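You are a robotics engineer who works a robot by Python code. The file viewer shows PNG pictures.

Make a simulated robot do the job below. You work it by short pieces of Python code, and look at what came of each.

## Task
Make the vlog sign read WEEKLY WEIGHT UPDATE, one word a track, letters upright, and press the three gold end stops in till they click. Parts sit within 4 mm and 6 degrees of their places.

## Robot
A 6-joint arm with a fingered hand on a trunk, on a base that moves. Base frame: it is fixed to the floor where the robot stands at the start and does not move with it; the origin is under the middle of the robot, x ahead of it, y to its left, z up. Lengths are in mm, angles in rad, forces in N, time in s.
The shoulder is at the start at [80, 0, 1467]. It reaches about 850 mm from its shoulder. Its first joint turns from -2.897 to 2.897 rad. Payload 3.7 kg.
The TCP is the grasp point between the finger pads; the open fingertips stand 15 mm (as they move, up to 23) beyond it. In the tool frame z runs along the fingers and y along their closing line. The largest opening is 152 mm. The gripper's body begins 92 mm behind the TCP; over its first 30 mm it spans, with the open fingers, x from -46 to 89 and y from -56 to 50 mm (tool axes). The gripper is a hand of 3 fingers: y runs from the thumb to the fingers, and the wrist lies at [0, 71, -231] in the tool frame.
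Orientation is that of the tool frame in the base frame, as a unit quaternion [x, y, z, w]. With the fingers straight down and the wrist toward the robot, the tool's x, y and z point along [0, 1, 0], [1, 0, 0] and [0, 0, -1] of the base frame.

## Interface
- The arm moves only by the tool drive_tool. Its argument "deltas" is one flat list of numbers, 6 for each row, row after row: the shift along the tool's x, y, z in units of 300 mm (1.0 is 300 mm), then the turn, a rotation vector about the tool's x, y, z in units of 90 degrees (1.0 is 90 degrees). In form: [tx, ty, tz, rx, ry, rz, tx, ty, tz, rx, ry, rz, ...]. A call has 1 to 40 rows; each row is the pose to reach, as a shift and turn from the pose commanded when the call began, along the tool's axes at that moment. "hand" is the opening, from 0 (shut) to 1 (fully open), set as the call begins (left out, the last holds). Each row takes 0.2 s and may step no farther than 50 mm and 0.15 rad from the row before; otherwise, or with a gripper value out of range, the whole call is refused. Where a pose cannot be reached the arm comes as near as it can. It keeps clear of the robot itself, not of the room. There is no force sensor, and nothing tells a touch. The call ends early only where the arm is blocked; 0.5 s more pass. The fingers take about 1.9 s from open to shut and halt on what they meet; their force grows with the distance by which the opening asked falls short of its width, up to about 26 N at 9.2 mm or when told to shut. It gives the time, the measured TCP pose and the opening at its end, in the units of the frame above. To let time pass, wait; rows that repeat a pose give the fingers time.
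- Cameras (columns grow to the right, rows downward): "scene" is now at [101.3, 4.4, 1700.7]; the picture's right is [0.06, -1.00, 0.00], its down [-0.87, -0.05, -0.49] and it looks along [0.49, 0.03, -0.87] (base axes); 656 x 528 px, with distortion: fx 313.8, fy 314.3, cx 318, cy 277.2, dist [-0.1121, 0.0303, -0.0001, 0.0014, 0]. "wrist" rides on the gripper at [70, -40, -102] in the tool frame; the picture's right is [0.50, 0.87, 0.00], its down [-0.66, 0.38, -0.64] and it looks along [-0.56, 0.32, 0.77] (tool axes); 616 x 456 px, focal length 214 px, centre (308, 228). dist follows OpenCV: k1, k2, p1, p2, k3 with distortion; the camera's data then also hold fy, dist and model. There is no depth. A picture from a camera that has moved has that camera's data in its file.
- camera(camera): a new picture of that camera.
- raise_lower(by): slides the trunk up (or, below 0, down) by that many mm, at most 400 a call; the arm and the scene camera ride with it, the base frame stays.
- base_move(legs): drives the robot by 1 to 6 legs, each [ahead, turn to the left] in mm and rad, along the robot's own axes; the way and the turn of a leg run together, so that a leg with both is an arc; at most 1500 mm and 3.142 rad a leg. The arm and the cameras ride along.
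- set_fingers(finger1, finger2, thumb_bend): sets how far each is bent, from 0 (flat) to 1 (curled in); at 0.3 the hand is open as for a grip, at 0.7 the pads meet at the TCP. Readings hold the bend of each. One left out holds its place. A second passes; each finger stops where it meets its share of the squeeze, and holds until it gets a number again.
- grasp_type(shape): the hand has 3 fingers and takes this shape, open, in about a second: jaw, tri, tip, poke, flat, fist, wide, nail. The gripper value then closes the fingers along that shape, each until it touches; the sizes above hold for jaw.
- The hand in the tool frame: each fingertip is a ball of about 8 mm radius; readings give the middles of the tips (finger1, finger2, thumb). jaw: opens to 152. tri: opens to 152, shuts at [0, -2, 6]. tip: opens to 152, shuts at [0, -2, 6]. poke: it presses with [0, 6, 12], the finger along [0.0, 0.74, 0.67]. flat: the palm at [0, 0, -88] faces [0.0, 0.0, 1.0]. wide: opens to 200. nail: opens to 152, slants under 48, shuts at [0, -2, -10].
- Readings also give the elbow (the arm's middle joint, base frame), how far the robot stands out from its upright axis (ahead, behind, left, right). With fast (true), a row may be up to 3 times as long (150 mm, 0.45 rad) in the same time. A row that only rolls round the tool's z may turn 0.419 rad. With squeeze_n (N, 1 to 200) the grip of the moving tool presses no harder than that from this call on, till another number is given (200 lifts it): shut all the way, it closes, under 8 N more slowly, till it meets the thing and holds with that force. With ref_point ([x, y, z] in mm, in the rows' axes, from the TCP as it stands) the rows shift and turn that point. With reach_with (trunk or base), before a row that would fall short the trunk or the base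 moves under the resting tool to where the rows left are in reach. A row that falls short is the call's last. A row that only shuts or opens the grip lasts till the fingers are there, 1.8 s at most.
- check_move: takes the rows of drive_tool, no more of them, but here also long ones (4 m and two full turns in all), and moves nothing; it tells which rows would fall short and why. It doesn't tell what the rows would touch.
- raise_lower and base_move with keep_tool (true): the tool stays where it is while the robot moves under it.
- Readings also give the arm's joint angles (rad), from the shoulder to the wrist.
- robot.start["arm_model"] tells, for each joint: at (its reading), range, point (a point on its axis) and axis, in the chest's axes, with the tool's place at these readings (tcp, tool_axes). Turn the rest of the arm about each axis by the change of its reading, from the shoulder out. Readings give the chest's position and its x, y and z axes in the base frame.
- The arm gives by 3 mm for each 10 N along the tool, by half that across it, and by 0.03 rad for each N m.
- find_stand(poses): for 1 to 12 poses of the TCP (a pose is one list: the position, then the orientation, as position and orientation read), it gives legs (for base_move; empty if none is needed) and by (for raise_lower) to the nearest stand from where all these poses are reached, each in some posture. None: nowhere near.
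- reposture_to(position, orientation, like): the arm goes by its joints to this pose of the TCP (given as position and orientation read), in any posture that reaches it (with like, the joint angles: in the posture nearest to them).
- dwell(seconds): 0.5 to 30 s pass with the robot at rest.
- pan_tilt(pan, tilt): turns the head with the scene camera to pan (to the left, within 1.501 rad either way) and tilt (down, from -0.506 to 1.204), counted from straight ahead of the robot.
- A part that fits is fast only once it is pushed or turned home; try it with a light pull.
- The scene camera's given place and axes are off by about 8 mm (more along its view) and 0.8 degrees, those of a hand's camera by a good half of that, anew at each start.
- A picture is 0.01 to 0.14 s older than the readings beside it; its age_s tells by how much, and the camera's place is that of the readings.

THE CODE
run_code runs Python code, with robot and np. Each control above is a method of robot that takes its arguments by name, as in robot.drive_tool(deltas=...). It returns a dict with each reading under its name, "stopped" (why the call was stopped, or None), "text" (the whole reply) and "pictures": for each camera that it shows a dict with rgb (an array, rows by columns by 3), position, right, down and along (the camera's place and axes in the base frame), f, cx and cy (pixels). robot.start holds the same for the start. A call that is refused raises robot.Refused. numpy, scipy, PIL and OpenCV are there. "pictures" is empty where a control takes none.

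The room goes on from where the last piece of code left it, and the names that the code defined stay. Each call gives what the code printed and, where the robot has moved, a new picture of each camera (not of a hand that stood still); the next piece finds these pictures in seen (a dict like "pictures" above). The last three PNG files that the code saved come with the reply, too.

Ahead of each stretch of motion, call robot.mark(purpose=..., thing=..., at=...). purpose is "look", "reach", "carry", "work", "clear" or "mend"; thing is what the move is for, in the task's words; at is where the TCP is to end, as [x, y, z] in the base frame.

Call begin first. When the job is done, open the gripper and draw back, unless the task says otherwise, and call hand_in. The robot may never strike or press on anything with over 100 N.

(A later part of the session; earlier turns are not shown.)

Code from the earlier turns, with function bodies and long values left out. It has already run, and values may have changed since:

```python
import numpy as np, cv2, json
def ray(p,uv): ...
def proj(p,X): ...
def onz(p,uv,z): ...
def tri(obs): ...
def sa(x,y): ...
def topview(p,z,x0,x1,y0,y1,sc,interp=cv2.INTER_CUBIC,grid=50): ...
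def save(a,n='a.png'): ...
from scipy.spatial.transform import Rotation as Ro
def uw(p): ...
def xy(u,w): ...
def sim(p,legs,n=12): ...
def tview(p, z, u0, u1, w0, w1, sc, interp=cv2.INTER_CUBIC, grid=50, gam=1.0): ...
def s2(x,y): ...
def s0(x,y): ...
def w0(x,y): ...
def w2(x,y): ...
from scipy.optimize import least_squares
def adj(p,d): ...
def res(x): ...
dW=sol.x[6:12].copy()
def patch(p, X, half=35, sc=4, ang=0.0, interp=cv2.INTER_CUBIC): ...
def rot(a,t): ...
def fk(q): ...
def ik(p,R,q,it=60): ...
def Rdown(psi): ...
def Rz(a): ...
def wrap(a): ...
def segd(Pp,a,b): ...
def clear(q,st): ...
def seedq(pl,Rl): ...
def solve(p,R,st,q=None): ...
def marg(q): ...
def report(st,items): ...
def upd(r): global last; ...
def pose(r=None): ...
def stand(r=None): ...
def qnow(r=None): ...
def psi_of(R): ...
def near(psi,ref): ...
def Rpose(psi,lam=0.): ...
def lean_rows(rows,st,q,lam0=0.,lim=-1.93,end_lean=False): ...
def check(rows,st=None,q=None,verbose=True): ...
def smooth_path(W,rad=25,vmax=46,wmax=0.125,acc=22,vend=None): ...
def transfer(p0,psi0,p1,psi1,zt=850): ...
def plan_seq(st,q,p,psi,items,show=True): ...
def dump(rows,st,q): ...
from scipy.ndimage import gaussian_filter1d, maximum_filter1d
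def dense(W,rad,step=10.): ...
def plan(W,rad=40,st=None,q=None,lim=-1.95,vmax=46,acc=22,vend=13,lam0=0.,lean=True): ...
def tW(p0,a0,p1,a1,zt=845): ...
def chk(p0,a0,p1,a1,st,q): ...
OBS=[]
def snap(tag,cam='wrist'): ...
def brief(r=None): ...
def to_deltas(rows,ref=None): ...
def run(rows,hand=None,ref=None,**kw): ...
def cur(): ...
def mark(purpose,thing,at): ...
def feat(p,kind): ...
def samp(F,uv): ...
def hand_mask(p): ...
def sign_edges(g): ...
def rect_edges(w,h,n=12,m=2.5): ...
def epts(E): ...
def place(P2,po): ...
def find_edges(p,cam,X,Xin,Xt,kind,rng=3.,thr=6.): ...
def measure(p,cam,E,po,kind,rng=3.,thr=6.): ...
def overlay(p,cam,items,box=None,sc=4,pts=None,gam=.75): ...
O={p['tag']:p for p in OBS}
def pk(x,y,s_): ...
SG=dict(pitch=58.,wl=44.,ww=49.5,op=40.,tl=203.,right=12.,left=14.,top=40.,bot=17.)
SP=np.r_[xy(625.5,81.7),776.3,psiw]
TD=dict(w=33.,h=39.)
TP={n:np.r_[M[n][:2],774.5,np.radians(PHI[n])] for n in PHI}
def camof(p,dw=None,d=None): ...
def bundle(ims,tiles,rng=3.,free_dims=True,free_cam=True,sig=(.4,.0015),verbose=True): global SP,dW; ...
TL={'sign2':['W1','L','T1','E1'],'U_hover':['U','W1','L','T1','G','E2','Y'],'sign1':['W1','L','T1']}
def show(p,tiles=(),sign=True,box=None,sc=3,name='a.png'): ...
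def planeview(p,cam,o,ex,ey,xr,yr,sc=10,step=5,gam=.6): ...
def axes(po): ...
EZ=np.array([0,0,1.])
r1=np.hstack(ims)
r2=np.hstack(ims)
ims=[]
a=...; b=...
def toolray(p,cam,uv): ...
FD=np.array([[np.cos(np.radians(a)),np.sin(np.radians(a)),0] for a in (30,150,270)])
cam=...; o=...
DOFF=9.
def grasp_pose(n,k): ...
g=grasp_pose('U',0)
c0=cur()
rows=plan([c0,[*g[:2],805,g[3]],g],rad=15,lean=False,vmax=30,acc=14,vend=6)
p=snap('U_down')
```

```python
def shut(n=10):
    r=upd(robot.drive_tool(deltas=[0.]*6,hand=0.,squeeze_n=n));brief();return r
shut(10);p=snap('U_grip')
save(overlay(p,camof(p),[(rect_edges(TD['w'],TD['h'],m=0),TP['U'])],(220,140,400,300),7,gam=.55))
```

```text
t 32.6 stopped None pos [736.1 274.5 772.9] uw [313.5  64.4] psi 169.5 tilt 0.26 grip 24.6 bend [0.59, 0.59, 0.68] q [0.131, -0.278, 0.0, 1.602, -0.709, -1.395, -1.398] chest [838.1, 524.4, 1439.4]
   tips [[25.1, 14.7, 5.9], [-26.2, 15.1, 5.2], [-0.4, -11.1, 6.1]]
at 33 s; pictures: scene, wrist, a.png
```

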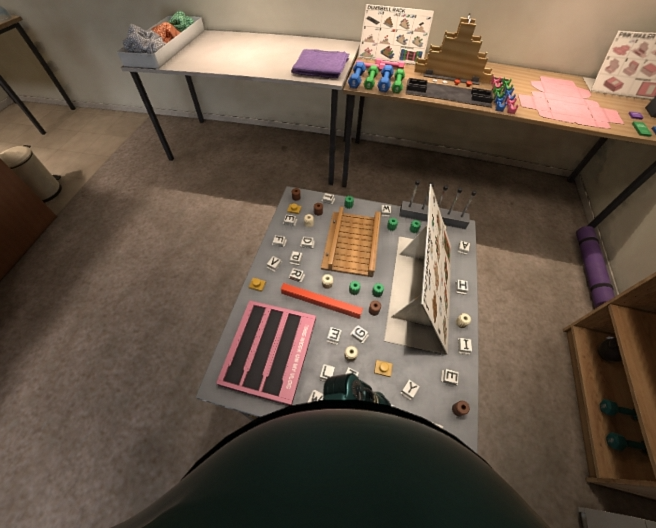

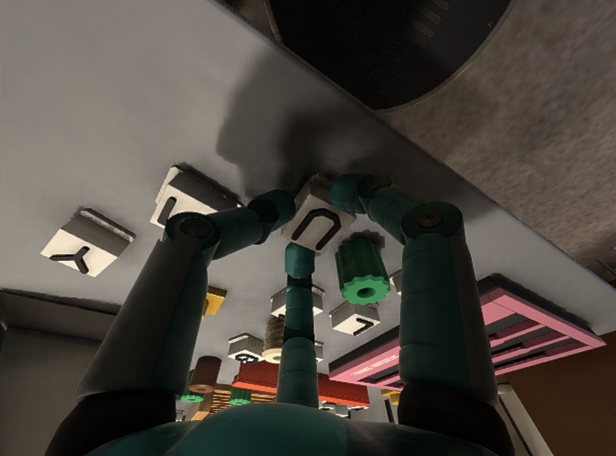

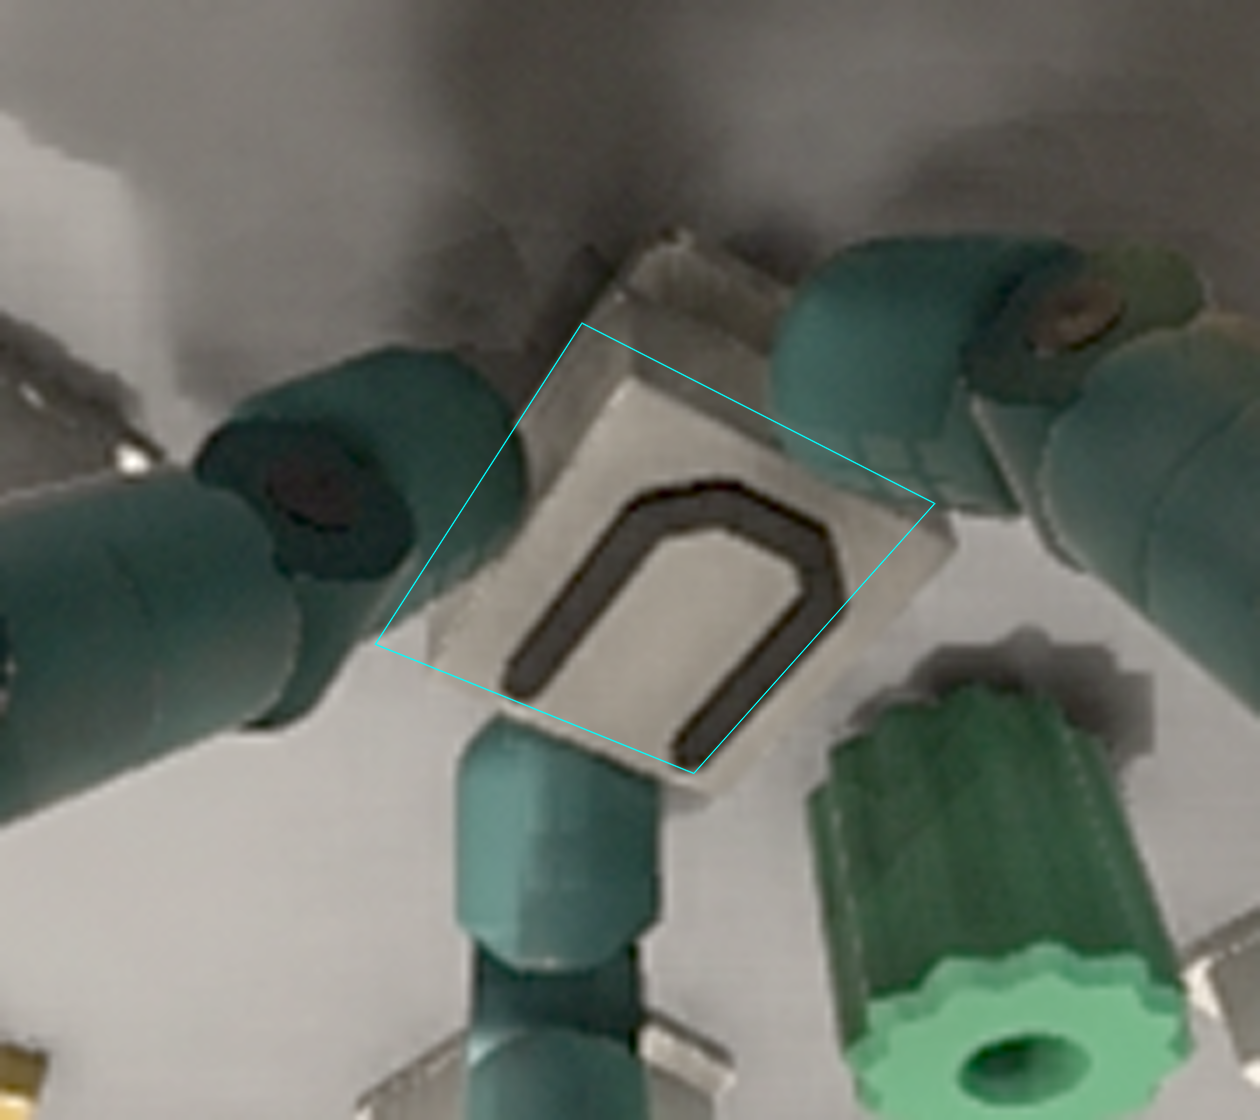

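```python
LET={}
def learn(n,p,po=None):
    po=TP[n] if po is None else po;cam=camof(p);sc=8
    a=patch(dict(cam,rgb=p['rgb']),po[:3],20,sc,po[3]).astype(np.float32).mean(2)
    mk=patch(dict(cam,rgb=hand_mask(p)),po[:3],20,sc,po[3],cv2.INTER_LINEAR)
    bg=cv2.GaussianBlur(cv2.morphologyEx(a,cv2.MORPH_CLOSE,cv2.getStructuringElement(cv2.MORPH_ELLIPSE,(75,75))),(0,0),4)
    m=(a<bg*.58).astype(np.uint8);t=(np.arange(a.shape[0])+.5)/sc-20
    m[:,np.abs(t)>15]=0;m[np.abs(t)>17.3,:]=0
    cs,_=cv2.findContours(m,cv2.RETR_LIST,cv2.CHAIN_APPROX_NONE);Pp=[];N=[]
    ms=cv2.GaussianBlur(m.astype(np.float32),(0,0),5);gy,gx=np.gradient(ms)
    for c in cs:
        if len(c)<60: continue
        for x,y in c[::14,0]:
            if mk[y,x]>.1 or abs(t[x])>14.7 or abs(t[y])>17: continue
            nn=-np.array([gx[y,x],-gy[y,x]]);Pp.append([t[x],-t[y]]);N.append(nn/(np.linalg.norm(nn)+1e-9))
    Pp,N=np.array(Pp),np.array(N);T=np.c_[-N[:,1],N[:,0]]
    e,nn,ok,_=find_edges(p,cam,place(Pp,po),place(Pp+N,po),place(Pp+T,po),'lum',1.2,10)
    X=onz(cam,e,po[2])-po[:3];a_,b_=axes(po);LET[n]=(np.c_[X@a_,X@b_][ok],N[ok]);return ok.sum()
def T_of(po): return np.array(po[:3],float),Rz(po[3])
def tile_model(n):
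    P2,N=epts(rect_edges(TD['w'],TD['h']))
    if n in LET: P2=np.vstack([P2,LET[n][0]]);N=np.vstack([N,LET[n][1]])
    return np.c_[P2,np.zeros(len(P2))],np.c_[N,np.zeros(len(N))]
def score(p,cam,Pm,N,t,R,kind='lum'):
    F=feat(p,kind);X=Pm@R.T+t;d=N@R.T*1.0
    u1,u0=proj(cam,X+d),proj(cam,X-d);a,b=samp(F,u1),samp(F,u0)
    return np.clip((a-b)/(a+b+20),-.1,.35).mean()
def coarse(p,cam,Pm,N,t,R,rr=8,ra=.2,kind='lum'):
    best=(-9,)
    for da in np.arange(-ra,ra+1e-6,.07):
        R2=R@Rz(da)
        for dx in np.arange(-rr,rr+.1,1.5):
            for dy in np.arange(-rr,rr+.1,1.5):
                t2=t+R@[dx,dy,0];s_=score(p,cam,Pm,N,t2,R2,kind)
                if s_>best[0]: best=(s_,t2,R2)
    return best[1],best[2]
def fit6(p,cam,Pm,N,t,R,sig=(20,20,3,.15,.15,1),kind='lum',rngs=(2.5,2,1.5,1.2),thr=4,prior=None):
    T=np.cross(EZ,N);t0,R0=prior or (t,R);x=np.r_[R0.T@(t-t0),Ro.from_matrix(R0.T@R).as_rotvec()]
    f=lambda x:(t0+R0@x[:3],R0@Ro.from_rotvec(x[3:]).as_matrix())
    for rng in rngs:
        t,R=f(x);e,n,ok,y=find_edges(p,cam,Pm@R.T+t,(Pm+N)@R.T+t,(Pm+T)@R.T+t,kind,rng,thr)
        def rs(x):
            t,R=f(x);r_=((proj(cam,Pm[ok]@R.T+t)-e[ok])*n[ok]).sum(1)/.25
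            return np.r_[np.sign(r_)*np.sqrt(np.log1p(r_**2))*.8,x/np.array(sig)]
        so=least_squares(rs,x,x_scale=[1,1,1,.03,.03,.03]);x=so.x
    t,R=f(x);r_=((proj(cam,Pm[ok]@R.T+t)-e[ok])*n[ok]).sum(1)
    return t,R,dict(n=int(ok.sum()),of=len(ok),med=round(float(np.median(np.abs(r_))),2),sd=np.round(np.sqrt(np.diag(np.linalg.inv(so.jac.T@so.jac))),3))
def draw3(o,cam,polys,box,sc,col=(0,255,255)):
    for X in polys:
        u=(proj(cam,X)-box[:2]+.5)*sc-.5;cv2.polylines(o,[np.clip(u*16,-1e6,1e6).astype(np.int32)],True,col,1,cv2.LINE_AA,4)
TH=19.5
def tile_polys(t,R):
    top=np.array([[17,19,0],[-17,19,0],[-17,-19,0],[17,-19,0]]);fl=np.array([[17,21.5],[15,23.7],[-15,23.7],[-17,21.5],[-17,-21.5],[-15,-23.7],[15,-23.7],[17,-21.5]])
    return [top@R.T+t,np.c_[fl,np.full(8,-TH)]@R.T+t]
print(learn('U',O['U_hover']))
O={p['tag']:p for p in OBS};Pm,N=tile_model('U')
for tag in ('U_down','U_grip'):
    p=O[tag];cam=camof(p);t,R=coarse(p,cam,Pm,N,*T_of(TP['U']));t,R,info=fit6(p,cam,Pm,N,t,R)
    print(tag,np.round(Rz(TP['U'][3]).T@(t-TP['U'][:3]),2),np.round(np.degrees(Ro.from_matrix(Rz(TP['U'][3]).T@R).as_rotvec()),1),info,'in tool',np.round(p['Rt'].T@(t-p['tcp']),2))
box=(220,140,400,300);o=overlay(p,cam,[],box,7,pts=proj(cam,Pm@R.T+t),gam=.55);draw3(o,cam,tile_polys(t,R),box,7);save(o)
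```

```text
80
U_down [-0.01 -0.65  0.44] [-1.2  1.7  0.4] {'n': 111, 'of': 128, 'med': 0.27, 'sd': array([0.177, 0.275, 0.435, 0.007, 0.01 , 0.004])} in tool [ 1.16  7.54 -0.68]
U_grip [-5.21  2.27  0.67] [ 0.3  1.3 -0.2] {'n': 93, 'of': 128, 'med': 0.24, 'sd': array([0.236, 0.329, 0.503, 0.009, 0.01 , 0.004])} in tool [-1.69 12.72 -0.58]
at 33 s; pictures: a.png
```

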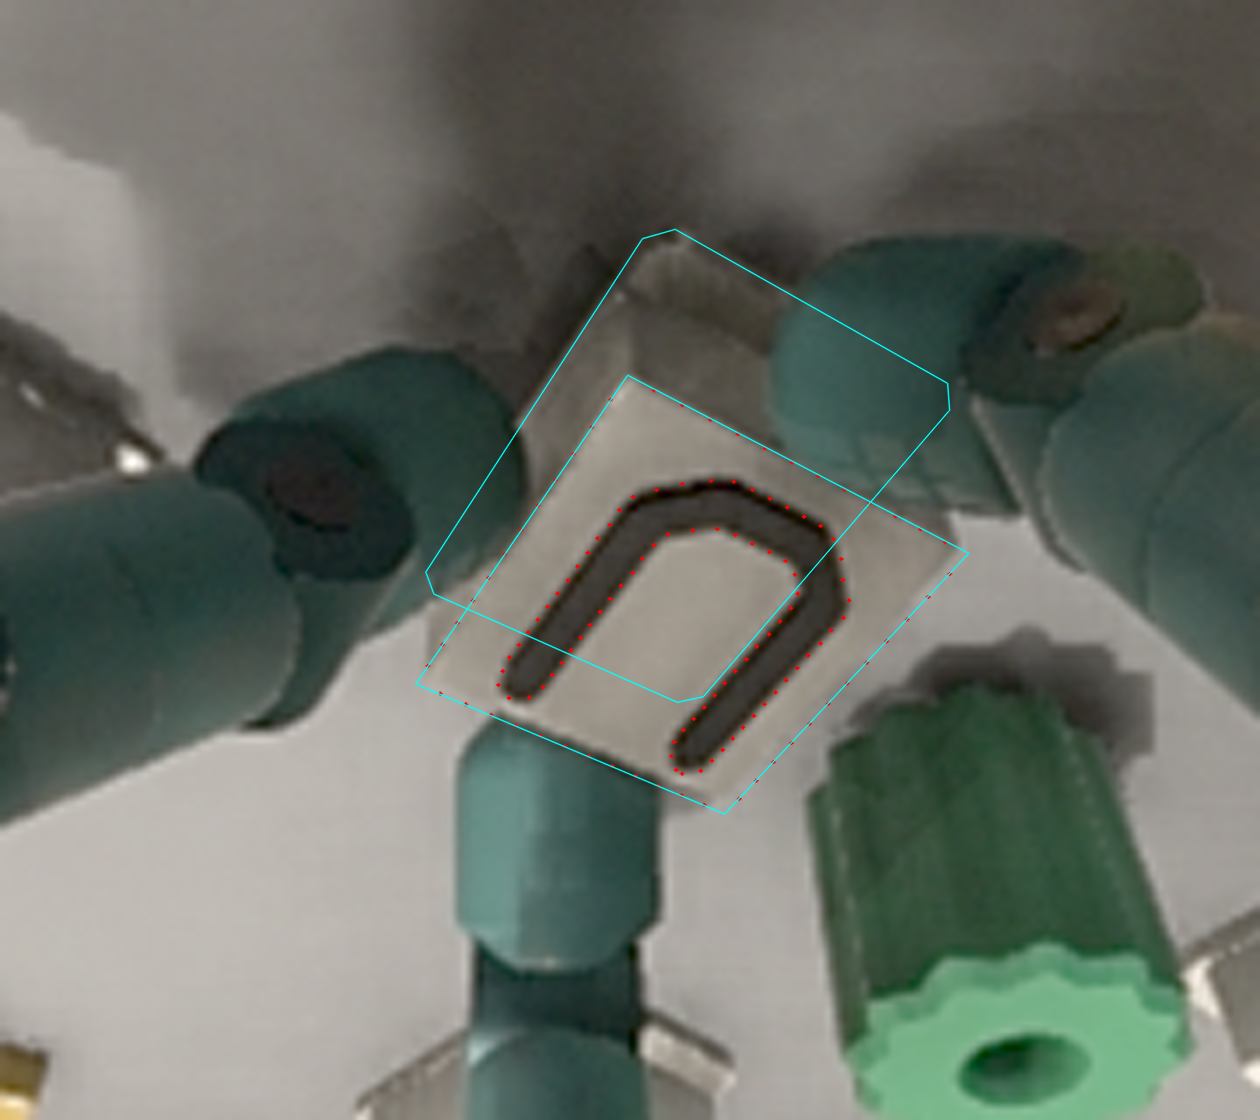

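```python
def win(row,a=0.,z=0.,sp=None):
    sp=SP if sp is None else sp
    return place(np.array([[a,(2-row)*SG['pitch'],z]]),sp)[0]
HELD=dict(n='U',k=0,t=p['Rt'].T@(t-p['tcp']),R=p['Rt'].T@R)
def held_yaw():
    # psi of the tool minus the tile's yaw
    Rt=Rdown(0)@HELD['R'];return -np.arctan2(Rt[1,0],Rt[0,0])
def tcp_for(tile_xyz,yaw):
    psi=yaw+held_yaw();return np.r_[tile_xyz-Rdown(psi)@HELD['t'],psi]
g=tcp_for(win(3,-1,TH+12),SP[3]);c0=cur();g[3]=near(g[3],c0[3]);print(g)
rows=plan([c0,[*c0[:2],838,c0[3]],[*g[:2],838,g[3]],g],rad=[(35,40),(40,16)],vend=7)
check(rows);q=dump(rows,stand(),qnow())
print(robot.check_move(deltas=to_deltas(rows))['text'])
```

```text
[1101.74715034  199.96014268  806.24581197    1.3948079 ]
rows 18 err 0.0 margin 0.07 dq 0.27 lean 0.38 card/col/elbowz [ 195.   47. 1096.] q [-0.72  0.38  0.94  0.52 -1.79  0.85]
[314.  64.] 788.0 [170.   0.] [ 0.12 -0.29  1.67 -0.71 -1.44 -1.43] 0.0 [ 202.   55. 1103.]
[316.  64.] 823.0 [169.   0.] [ 0.11 -0.32  1.83 -0.7  -1.56 -1.49] 0.0 [ 195.   47. 1104.]
[345.  65.] 838.0 [162.   0.] [-0.03 -0.29  1.86 -0.67 -1.77 -1.33] 0.0 [ 202.   57. 1102.]
[374.  65.] 838.0 [155.   2.] [-0.12 -0.26  1.85 -0.6  -1.9  -1.16] 0.0 [ 213.   67. 1101.]
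[395.  66.] 838.0 [150.   7.] [-0.12 -0.26  1.87 -0.49 -1.92 -1.06] 0.0 [ 222.   65. 1101.]
[418.  66.] 838.0 [145.  12.] [-0.13 -0.28  1.89 -0.38 -1.92 -0.93] 0.0 [ 233.   61. 1102.]
[443.  66.] 838.0 [138.  16.] [-0.19 -0.29  1.9  -0.28 -1.93 -0.75] 0.0 [ 248.   58. 1102.]
[471.  67.] 838.0 [132.  19.] [-0.28 -0.29  1.9  -0.18 -1.93 -0.52] 0.0 [ 267.   59. 1102.]
[501.  67.] 838.0 [125.  21.] [-0.4  -0.27  1.89 -0.08 -1.94 -0.25] 0.0 [ 289.   68. 1101.]
[531.  68.] 838.0 [117.  22.] [-0.53 -0.22  1.85  0.01 -1.94  0.02] 0.0 [ 315.   83. 1099.]
[562.  68.] 838.0 [110.  22.] [-0.64 -0.16  1.79  0.08 -1.94  0.27] 0.0 [ 341.  103. 1097.]
[592.  68.] 838.0 [103.  21.] [-0.72 -0.08  1.72  0.16 -1.94  0.49] 0.0 [ 357.  125. 1096.]
[621.  69.] 838.0 [96. 18.] [-0.76  0.02  1.61  0.24 -1.93  0.68] 0.0 [ 365.  149. 1099.]
[646.  69.] 838.0 [90. 14.] [-0.77  0.12  1.49  0.32 -1.93  0.81] 0.0 [ 368.  172. 1104.]
[666.  69.] 838.0 [85.  9.] [-0.76  0.21  1.35  0.42 -1.93  0.89] 0.0 [ 368.  196. 1113.]
[683.  70.] 831.0 [81.  2.] [-0.73  0.31  1.16  0.51 -1.9   0.91] 0.0 [ 366.  223. 1126.]
[687.  70.] 813.0 [80.  0.] [-0.72  0.37  0.98  0.52 -1.82  0.87] 0.0 [ 365.  237. 1134.]
[687.  70.] 806.0 [80.  0.] [-0.72  0.38  0.94  0.52 -1.79  0.85] 0.0 [ 365.  239. 1136.]
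every row is in reach
fingertips at the last pose, as now bent (base frame): [[1124.0, 178.0, 800.0], [1073.0, 188.0, 800.0], [1103.0, 209.0, 800.0]]
at 33 s; pictures: scene, wrist
```

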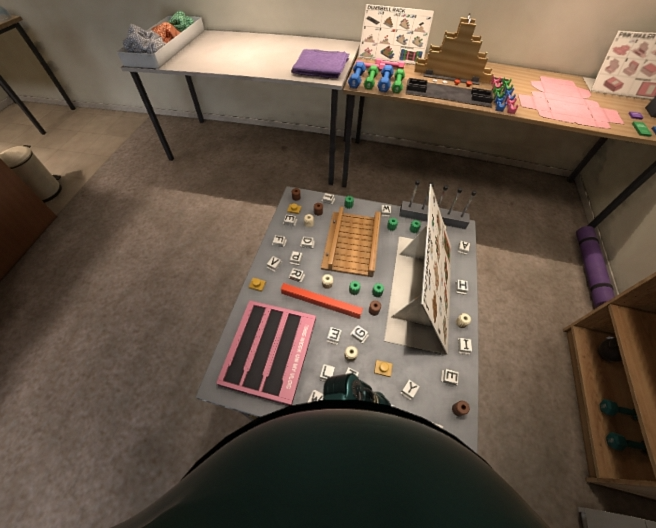

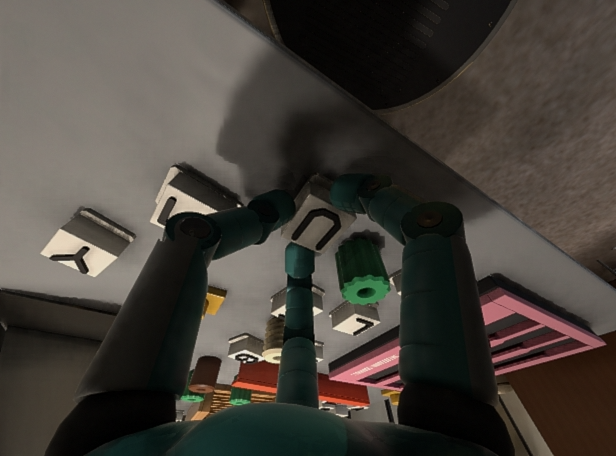

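```python
mark("carry","letter U",tcp_for(win(3,-1,TH-5),SP[3]))
run(rows);p=snap('U_over')
def sign_model():
    P2,N=epts(sign_edges(SG));return np.c_[P2,np.zeros(len(P2))],np.c_[N,np.zeros(len(N))]
def assess(p,row,show=True,sig=(3,3,1,.02,.02,.1),extra=None):
    cam=camof(p);Ps,Ns=sign_model()
    ts,Rs,i1=fit6(p,cam,Ps,Ns,*T_of(SP),sig=(2,2,1,.005,.005,.01),kind='pink',thr=8,rngs=(3,2,1.5))
    Pm,N=tile_model(HELD['n'])
    t,R,i2=fit6(p,cam,Pm,N,p['tcp']+p['Rt']@HELD['t'],p['Rt']@HELD['R'],sig=sig)
    wc=ts+Rs@[0,(2-row)*SG['pitch'],0];bot=t+R@[0,0,-TH]
    off=Rs.T@(bot-wc);top=Rs.T@(t-wc);rv=np.degrees(Ro.from_matrix(Rs.T@R).as_rotvec())
    if show:
        print('sign shift',np.round(Rz(SP[3]).T@(ts-SP[:3]),2),np.round(np.degrees(Ro.from_matrix(Rz(SP[3]).T@Rs).as_rotvec()),2),i1)
        print('tile in tool',np.round(p['Rt'].T@(t-p['tcp']),2),i2)
        print('tile bottom rel window (a,b,z)',np.round(off,2),'top',np.round(top,2),'rot',np.round(rv,1))
        box=(200,110,420,310);o=overlay(p,cam,[(sign_edges(SG),np.r_[ts,np.arctan2(Rs[1,0],Rs[0,0])])],box,6,pts=proj(cam,Pm@R.T+t),gam=.55);draw3(o,cam,tile_polys(t,R),box,6,(255,255,0));save(o)
    return dict(off=off,top=top,rv=rv,t=t,R=R,ts=ts,Rs=Rs,i1=i1,i2=i2)
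A_=assess(p,3)
```

```text
t 36.7 stopped None pos [1101.7  197.3  807.2] uw [687.1  72.4] psi 79.7 tilt 0.16 grip 25.6 bend [0.61, 0.61, 0.68] q [-0.71, 0.382, 0.0, 0.937, 0.52, -1.791, 0.846] chest [838.3, 524.4, 1439.4]
   tips [[23.2, 13.7, 5.5], [-23.5, 12.9, 5.6], [-0.3, -7.1, 2.6]]
["joints allow a turn about the tool's z of: [1.92, -4.014]"]
   miss [-0.  -2.7  1. ] dpsi -0.24
sign shift [-0.07  0.07 -0.93] [-0.03  0.03  0.19] {'n': 164, 'of': 368, 'med': 0.1, 'sd': array([0.07 , 0.12 , 0.152, 0.001, 0.001, 0.001])}
tile in tool [-3.01 13.52 -1.15] {'n': 25, 'of': 128, 'med': 0.24, 'sd': array([0.37 , 0.523, 0.72 , 0.015, 0.014, 0.013])}
tile bottom rel window (a,b,z) [-5.24  1.16 14.48] top [-4.56  0.87 33.97] rot [ 0.8  2.  -1.7]
at 37 s; pictures: scene, wrist, a.png
```

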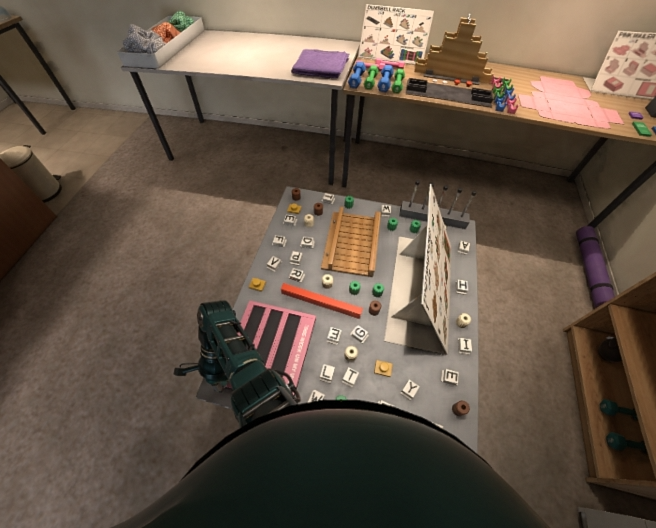

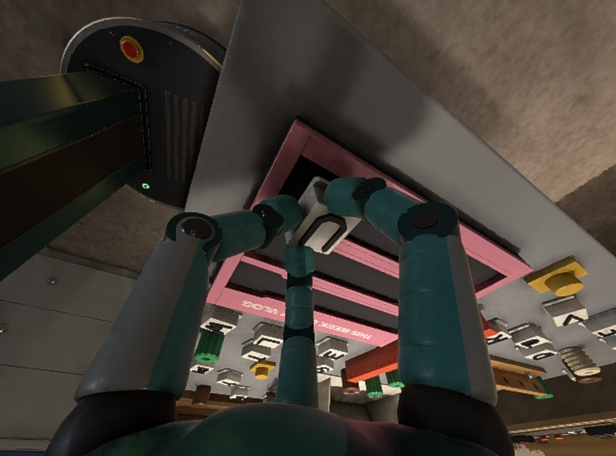

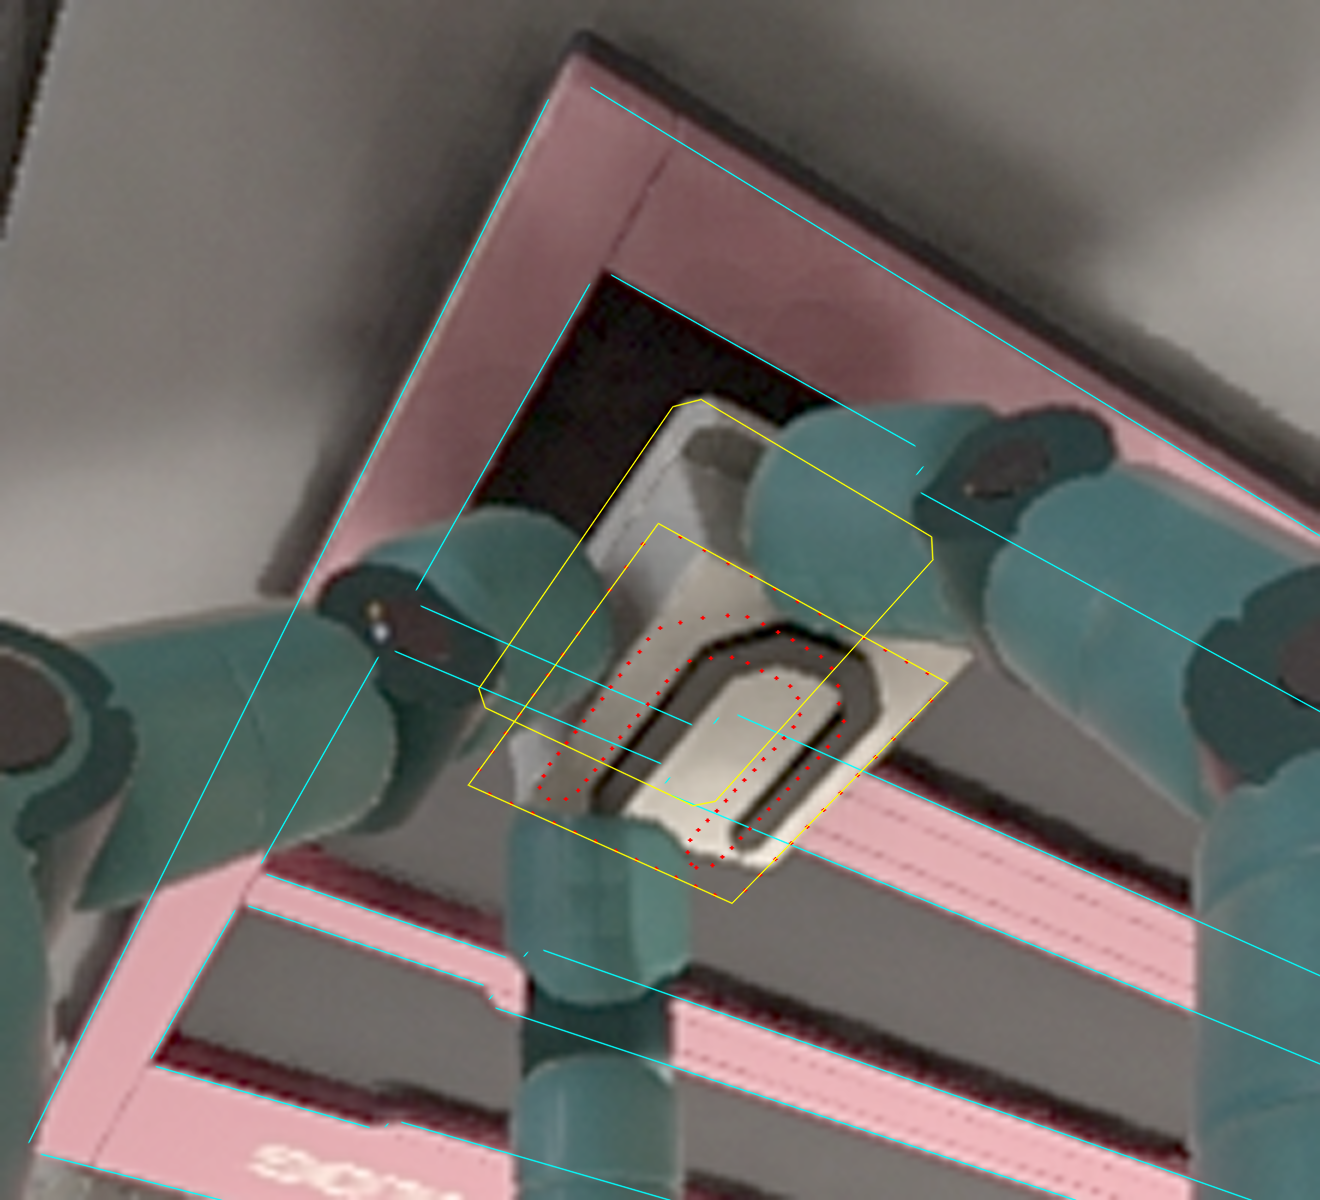

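```python
def wide_fit(p,cam,Pm,N,t0,R0,tilts=((0,0),),rr=7,ra=.14,dz=(0,),sig=(10,10,5,.3,.3,.3)):
    out=[]
    for tx,ty in tilts:
        for z in dz:
            R=R0@Ro.from_rotvec([tx,ty,0]).as_matrix();t,R=coarse(p,cam,Pm,N,t0+EZ*z,R,rr,ra)
            t,R,info=fit6(p,cam,Pm,N,t,R,sig=sig);out.append((score(p,cam,Pm,N,t,R),t,R,info))
    out.sort(key=lambda o:-o[0]);return out
cam=camof(p);Pm,N=tile_model('U')
out=wide_fit(p,cam,Pm,N,p['tcp']+p['Rt']@HELD['t'],p['Rt']@HELD['R'],tilts=[(0,0),(0,-.2),(0,.2),(0,-.4)],dz=(0,-4))
for sc_,t,R,info in out[:4]: print(round(sc_,3),np.round(p['Rt'].T@(t-p['tcp']),2),np.round(np.degrees(Ro.from_matrix(Rz(SP[3]).T@R).as_rotvec()),1),info)
sc_,t,R,info=out[0]
box=(220,140,400,300);o=overlay(p,cam,[],box,7,pts=proj(cam,Pm@R.T+t),gam=.55);draw3(o,cam,tile_polys(t,R),box,7);save(o)
r=robot.camera(camera='wrist');print(r.get('time'),r.get('fingertips'),r['text'])
```

```text
0.251 [-3.34 19.55  2.55] [-1.1 -4.6  1. ] {'n': 70, 'of': 128, 'med': 0.19, 'sd': array([0.612, 0.735, 1.2  , 0.009, 0.019, 0.006])}
0.245 [-0.08 16.72 -1.84] [ -0.3 -12.8   0.6] {'n': 59, 'of': 128, 'med': 0.13, 'sd': array([0.935, 0.734, 1.119, 0.006, 0.015, 0.006])}
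0.245 [ 0.32 16.38 -2.48] [ -0.3 -13.1   0.7] {'n': 58, 'of': 128, 'med': 0.13, 'sd': array([0.881, 0.791, 1.116, 0.007, 0.015, 0.006])}
0.244 [ 0.19 16.51 -2.24] [ -0.4 -13.    0.7] {'n': 59, 'of': 128, 'med': 0.16, 'sd': array([0.497, 0.834, 1.198, 0.007, 0.014, 0.006])}
None None taken
at 37 s; pictures: a.png
```

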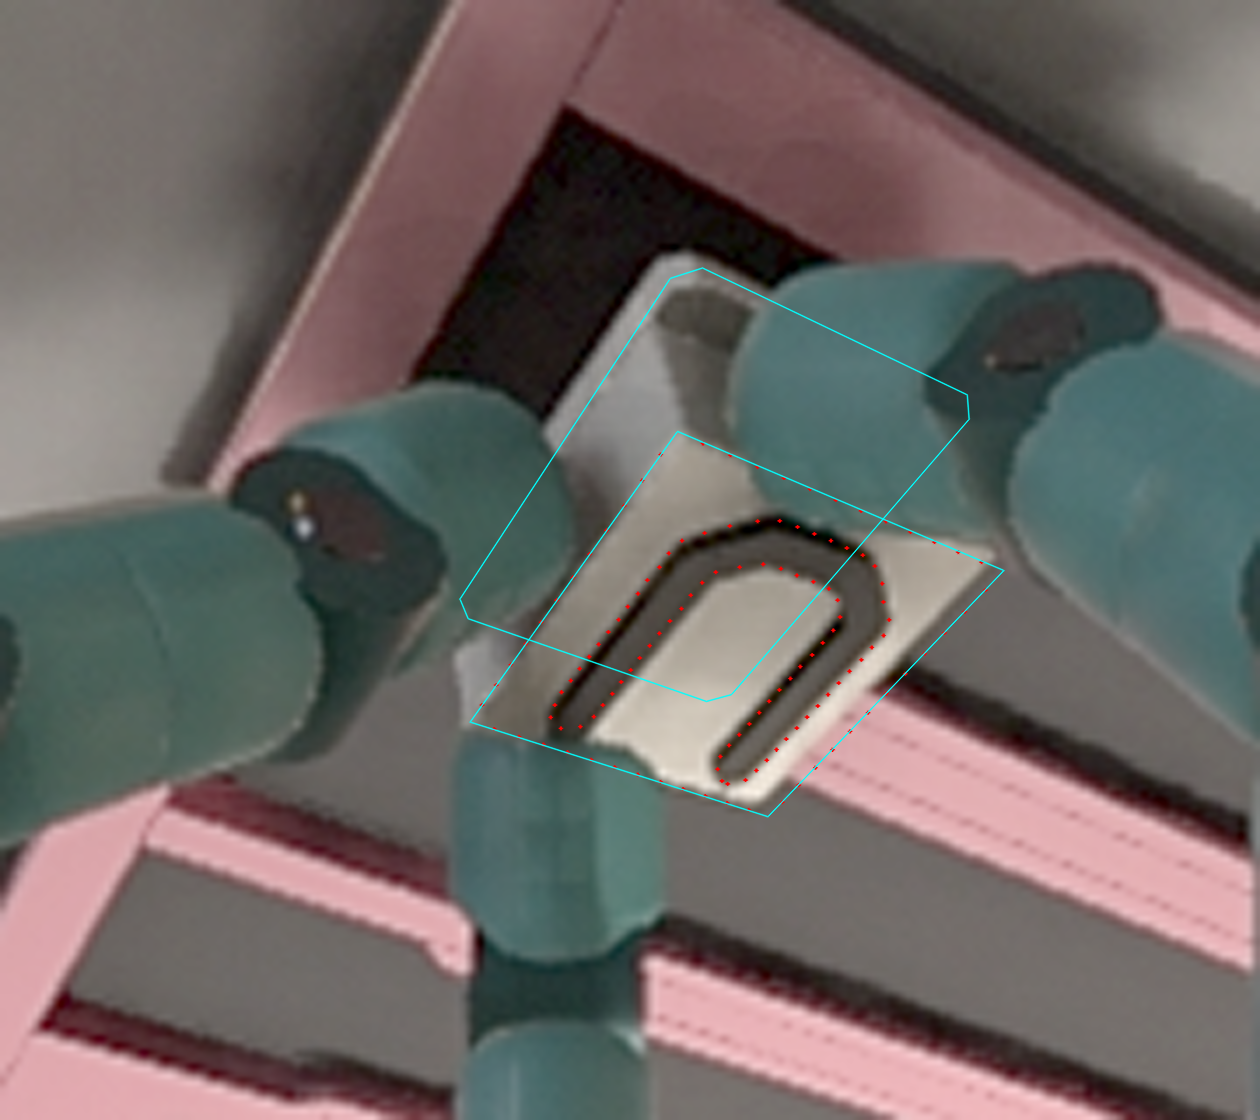

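```python
out=wide_fit(p,cam,Pm,N,p['tcp']+p['Rt']@np.array([-.5,17,-1.]),p['Rt']@HELD['R'],tilts=[(0,-.25),(0,-.35),(0,-.45)],dz=(0,),rr=4)
ims=[]
for sc_,t,R,info in out[:4]: print(round(sc_,3),np.round(p['Rt'].T@(t-p['tcp']),2),np.round(np.degrees(Ro.from_matrix(Rz(SP[3]).T@R).as_rotvec()),1),info)
sc_,t,R,info=out[0]
box=(260,160,380,270);o=overlay(p,cam,[],box,11,pts=proj(cam,Pm@R.T+t),gam=.55);draw3(o,cam,tile_polys(t,R),box,11);save(o)
for f in range(3): print(np.round(R.T@(p['tcp']+p['Rt']@p['tips'][f]-t),1))
```

```text
0.245 [ 0.47 16.25 -2.73] [ -0.3 -13.3   0.7] {'n': 57, 'of': 128, 'med': 0.13, 'sd': array([1.027, 0.78 , 0.962, 0.006, 0.015, 0.006])}
0.22 [ 2.4  13.99 -7.13] [ -3.4 -16.2   2.8] {'n': 63, 'of': 128, 'med': 0.18, 'sd': array([0.87 , 0.686, 0.988, 0.008, 0.013, 0.009])}
0.172 [-3.47 19.53  2.11] [ -0.  -14.1  -0.5] {'n': 54, 'of': 128, 'med': 0.11, 'sd': array([2.117, 1.452, 1.568, 0.01 , 0.021, 0.014])}
[  0.3 -22.7  -8.7]
[ 1.6 24.  -8.7]
[ 21.5   0.6 -10.6]
at 37 s; pictures: a.png
```

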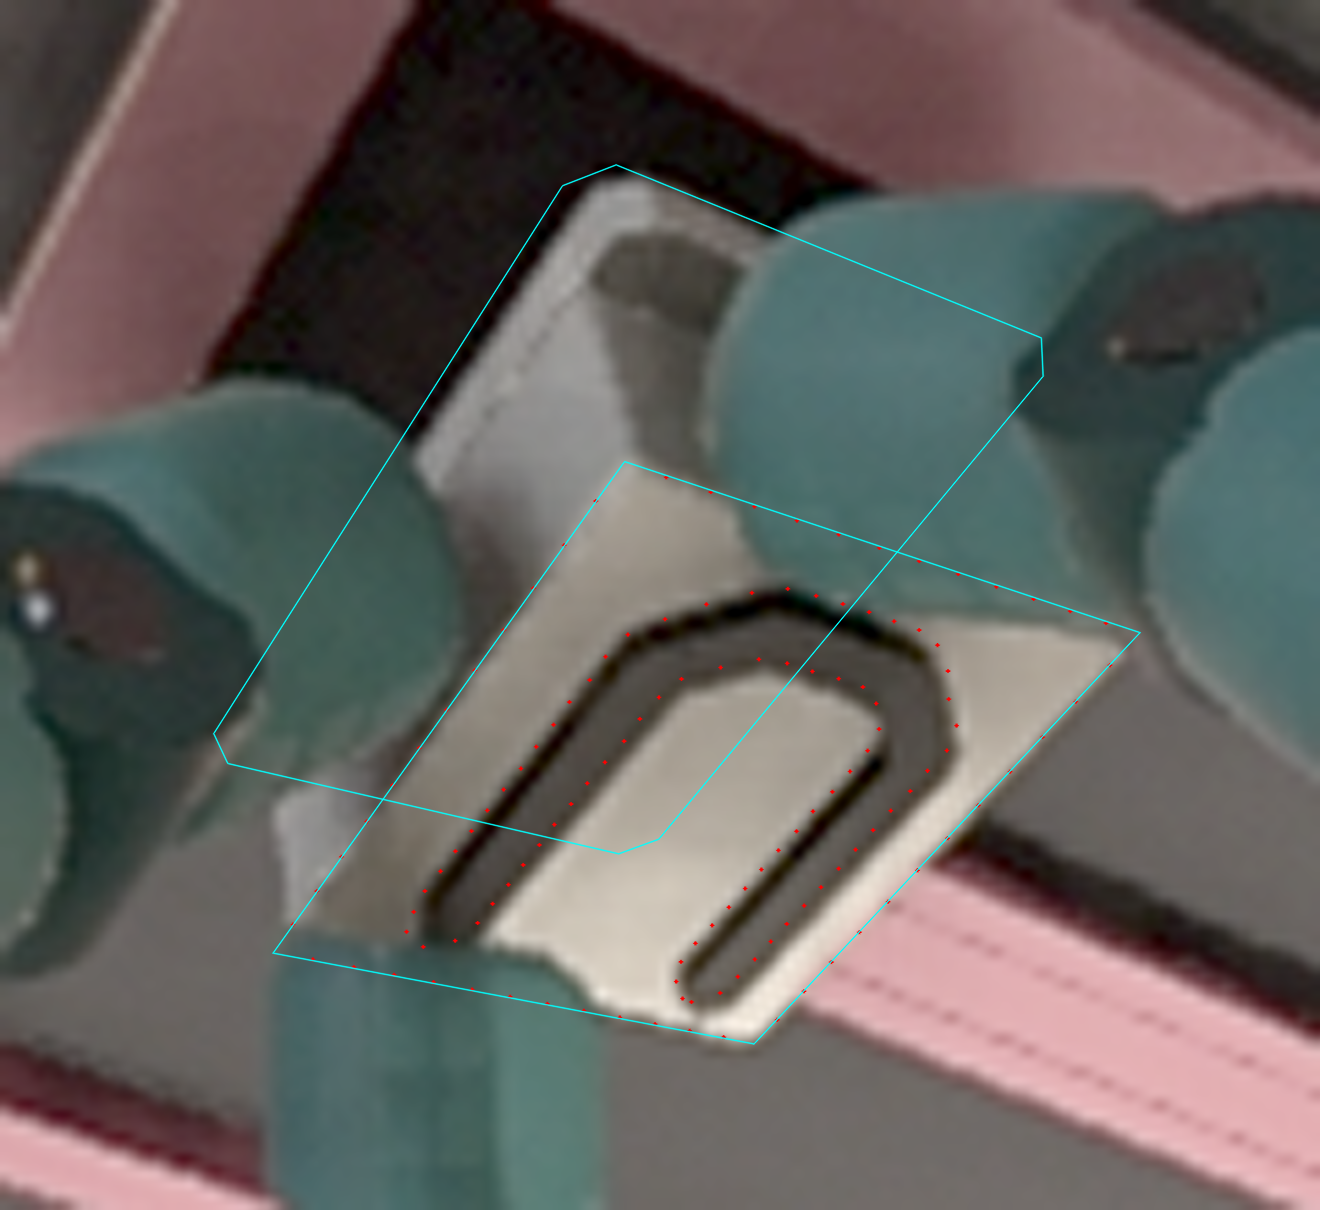

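```python
def find_any(p,cam,X,Xt,rng=2.,thr=5.):
    uv=proj(cam,X);t=proj(cam,Xt)-uv;t/=np.linalg.norm(t,axis=1,keepdims=True)+1e-9;n=np.c_[-t[:,1],t[:,0]]
    ss=np.arange(-rng-1,rng+1.01,.25);G=uv[:,None]+ss[None,:,None]*n[:,None];g2=0
    if 'f32' not in p: p['f32']=[np.ascontiguousarray(p['rgb'][...,c]).astype(np.float32) for c in range(3)]
    for F in p['f32']:
        v=(samp(F,G)*2+samp(F,G+t[:,None]*.8)+samp(F,G-t[:,None]*.8))/4;g2=g2+gaussian_filter1d(v[:,4:]-v[:,:-4],1.,axis=1)**2
    g=np.sqrt(g2/3);sg=ss[2:-2];j=(g*np.exp(-.5*(sg/(rng*.8))**2)).argmax(1);ar=np.arange(len(j))
    for _ in range(3):
        jn=np.clip(j+1,0,len(sg)-1);jp=np.clip(j-1,0,len(sg)-1);j=np.where(g[ar,jn]>g[ar,j],jn,np.where(g[ar,jp]>g[ar,j],jp,j))
    ok=(j>0)&(j<len(sg)-1);j=np.clip(j,1,len(sg)-2)
    y0,y1,y2=g[ar,j-1],g[ar,j],g[ar,j+1];off=sg[j]+.25*np.clip(.5*(y0-y2)/(y0-2*y1+y2-1e-9),-1,1)
    ok&=(y1>thr)&(samp(hand_mask(p),uv+off[:,None]*n)<.3)
    return uv+off[:,None]*n,n,ok,y1
DIM=np.array([34.0,37.9,19.5,47.4,3.2]) # w,h,height,flange width,flange thickness
def box_edges(dim,c):
    # edges of the tile that a camera at c (tile frame) sees
    w,h,H,fw,ft=dim;w/=2;h/=2;fw/=2;E=[];sa,sb=np.sign(c[0]),np.sign(c[1])
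    for s_ in (1,-1):
        E+=[((s_*w,-h+2,0),(s_*w,h-2,0),16),((-w+2,s_*h,0),(w-2,s_*h,0),14)]
    if abs(c[0])>w+12: E+=[((sa*w,-fw+3.5,-H),(sa*w,fw-3.5,-H),16)]
    if abs(c[1])>fw+12: E+=[((-w+3.5,sb*fw,-H),(w-3.5,sb*fw,-H),12)]
    if abs(c[0])>w+12 and abs(c[1])>h+12: E+=[((sa*w,sb*h,-2.5),(sa*w,sb*h,-H+ft+2),6)]
    Pp=[];T=[]
    for a,b,k in E:
        a,b=np.array(a,float),np.array(b,float);t=np.linspace(0,1,k)[:,None];Pp.append(a*(1-t)+b*t);T.append(np.tile((b-a)/np.linalg.norm(b-a),(k,1)))
    return np.vstack(Pp),np.vstack(T)
def fitbox(p,cam,t0,R0,sig=(10,10,5,.3,.3,.3),rngs=(3,2,1.5,1.2),edges=box_edges,dim=None,start=None,thr=4):
    dim=DIM if dim is None else dim
    x=np.zeros(6) if start is None else np.r_[R0.T@(start[0]-t0),Ro.from_matrix(R0.T@start[1]).as_rotvec()]
    f=lambda x:(t0+R0@x[:3],R0@Ro.from_rotvec(x[3:]).as_matrix())
    for rng in rngs:
        t,R=f(x);Pm,T=edges(dim,R.T@(cam['position']-t));e,n,ok,y=find_any(p,cam,Pm@R.T+t,(Pm+T)@R.T+t,rng,thr)
        def rs(x):
            t,R=f(x);r_=((proj(cam,Pm[ok]@R.T+t)-e[ok])*n[ok]).sum(1)/.25
            return np.r_[np.sign(r_)*np.sqrt(np.log1p(r_**2))*.9,x/np.array(sig)]
        so=least_squares(rs,x,x_scale=[1,1,1,.03,.03,.03]);x=so.x
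    t,R=f(x);r_=((proj(cam,Pm[ok]@R.T+t)-e[ok])*n[ok]).sum(1)
    return t,R,dict(n=int(ok.sum()),inl=int((np.abs(r_)<.4).sum()),of=len(ok),med=round(float(np.median(np.abs(r_))),2),sd=np.round(np.sqrt(np.diag(np.linalg.inv(so.jac.T@so.jac))),3)),e[ok]
O={q_['tag']:q_ for q_ in OBS};ims=[]
for tag,t0,R0 in (('U_down',TP['U'][:3],Rz(TP['U'][3])),('U_grip',O['U_grip']['tcp']+O['U_grip']['Rt']@HELD['t'],Rz(TP['U'][3])),('U_over',p['tcp']+p['Rt']@[-1,17.2,-.5],R)):
    q_=O[tag];cam=camof(q_);t2,R2,info,e=fitbox(q_,cam,t0,R0)
    print(tag,np.round(q_['Rt'].T@(t2-q_['tcp']),2),np.round(np.degrees(Ro.from_matrix(Rz(psi_of(q_['Rt'])).T@R2).as_rotvec()),1),info)
    box=(265,155,365,260);o=overlay(q_,cam,[],box,8,pts=e,gam=.55);draw3(o,cam,tile_polys(t2,R2),box,8);ims.append(o)
save(np.hstack(ims[1:]));save(ims[0],'b.png')
```

```text
U_down [-0.16  8.01  1.54] [-0.3  1.5 -0.2] {'n': 84, 'inl': 68, 'of': 94, 'med': 0.16, 'sd': array([0.081, 0.149, 0.229, 0.005, 0.004, 0.003])}
U_grip [-2.39 13.08  1.17] [-1.  -0.1 -1.1] {'n': 63, 'inl': 50, 'of': 94, 'med': 0.16, 'sd': array([0.105, 0.15 , 0.232, 0.004, 0.005, 0.003])}
U_over [-1.57 18.21  1.06] [  0.4 -11.2  -0.5] {'n': 54, 'inl': 43, 'of': 94, 'med': 0.11, 'sd': array([0.163, 0.153, 0.215, 0.006, 0.005, 0.004])}
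at 37 s; pictures: a.png, b.png
```

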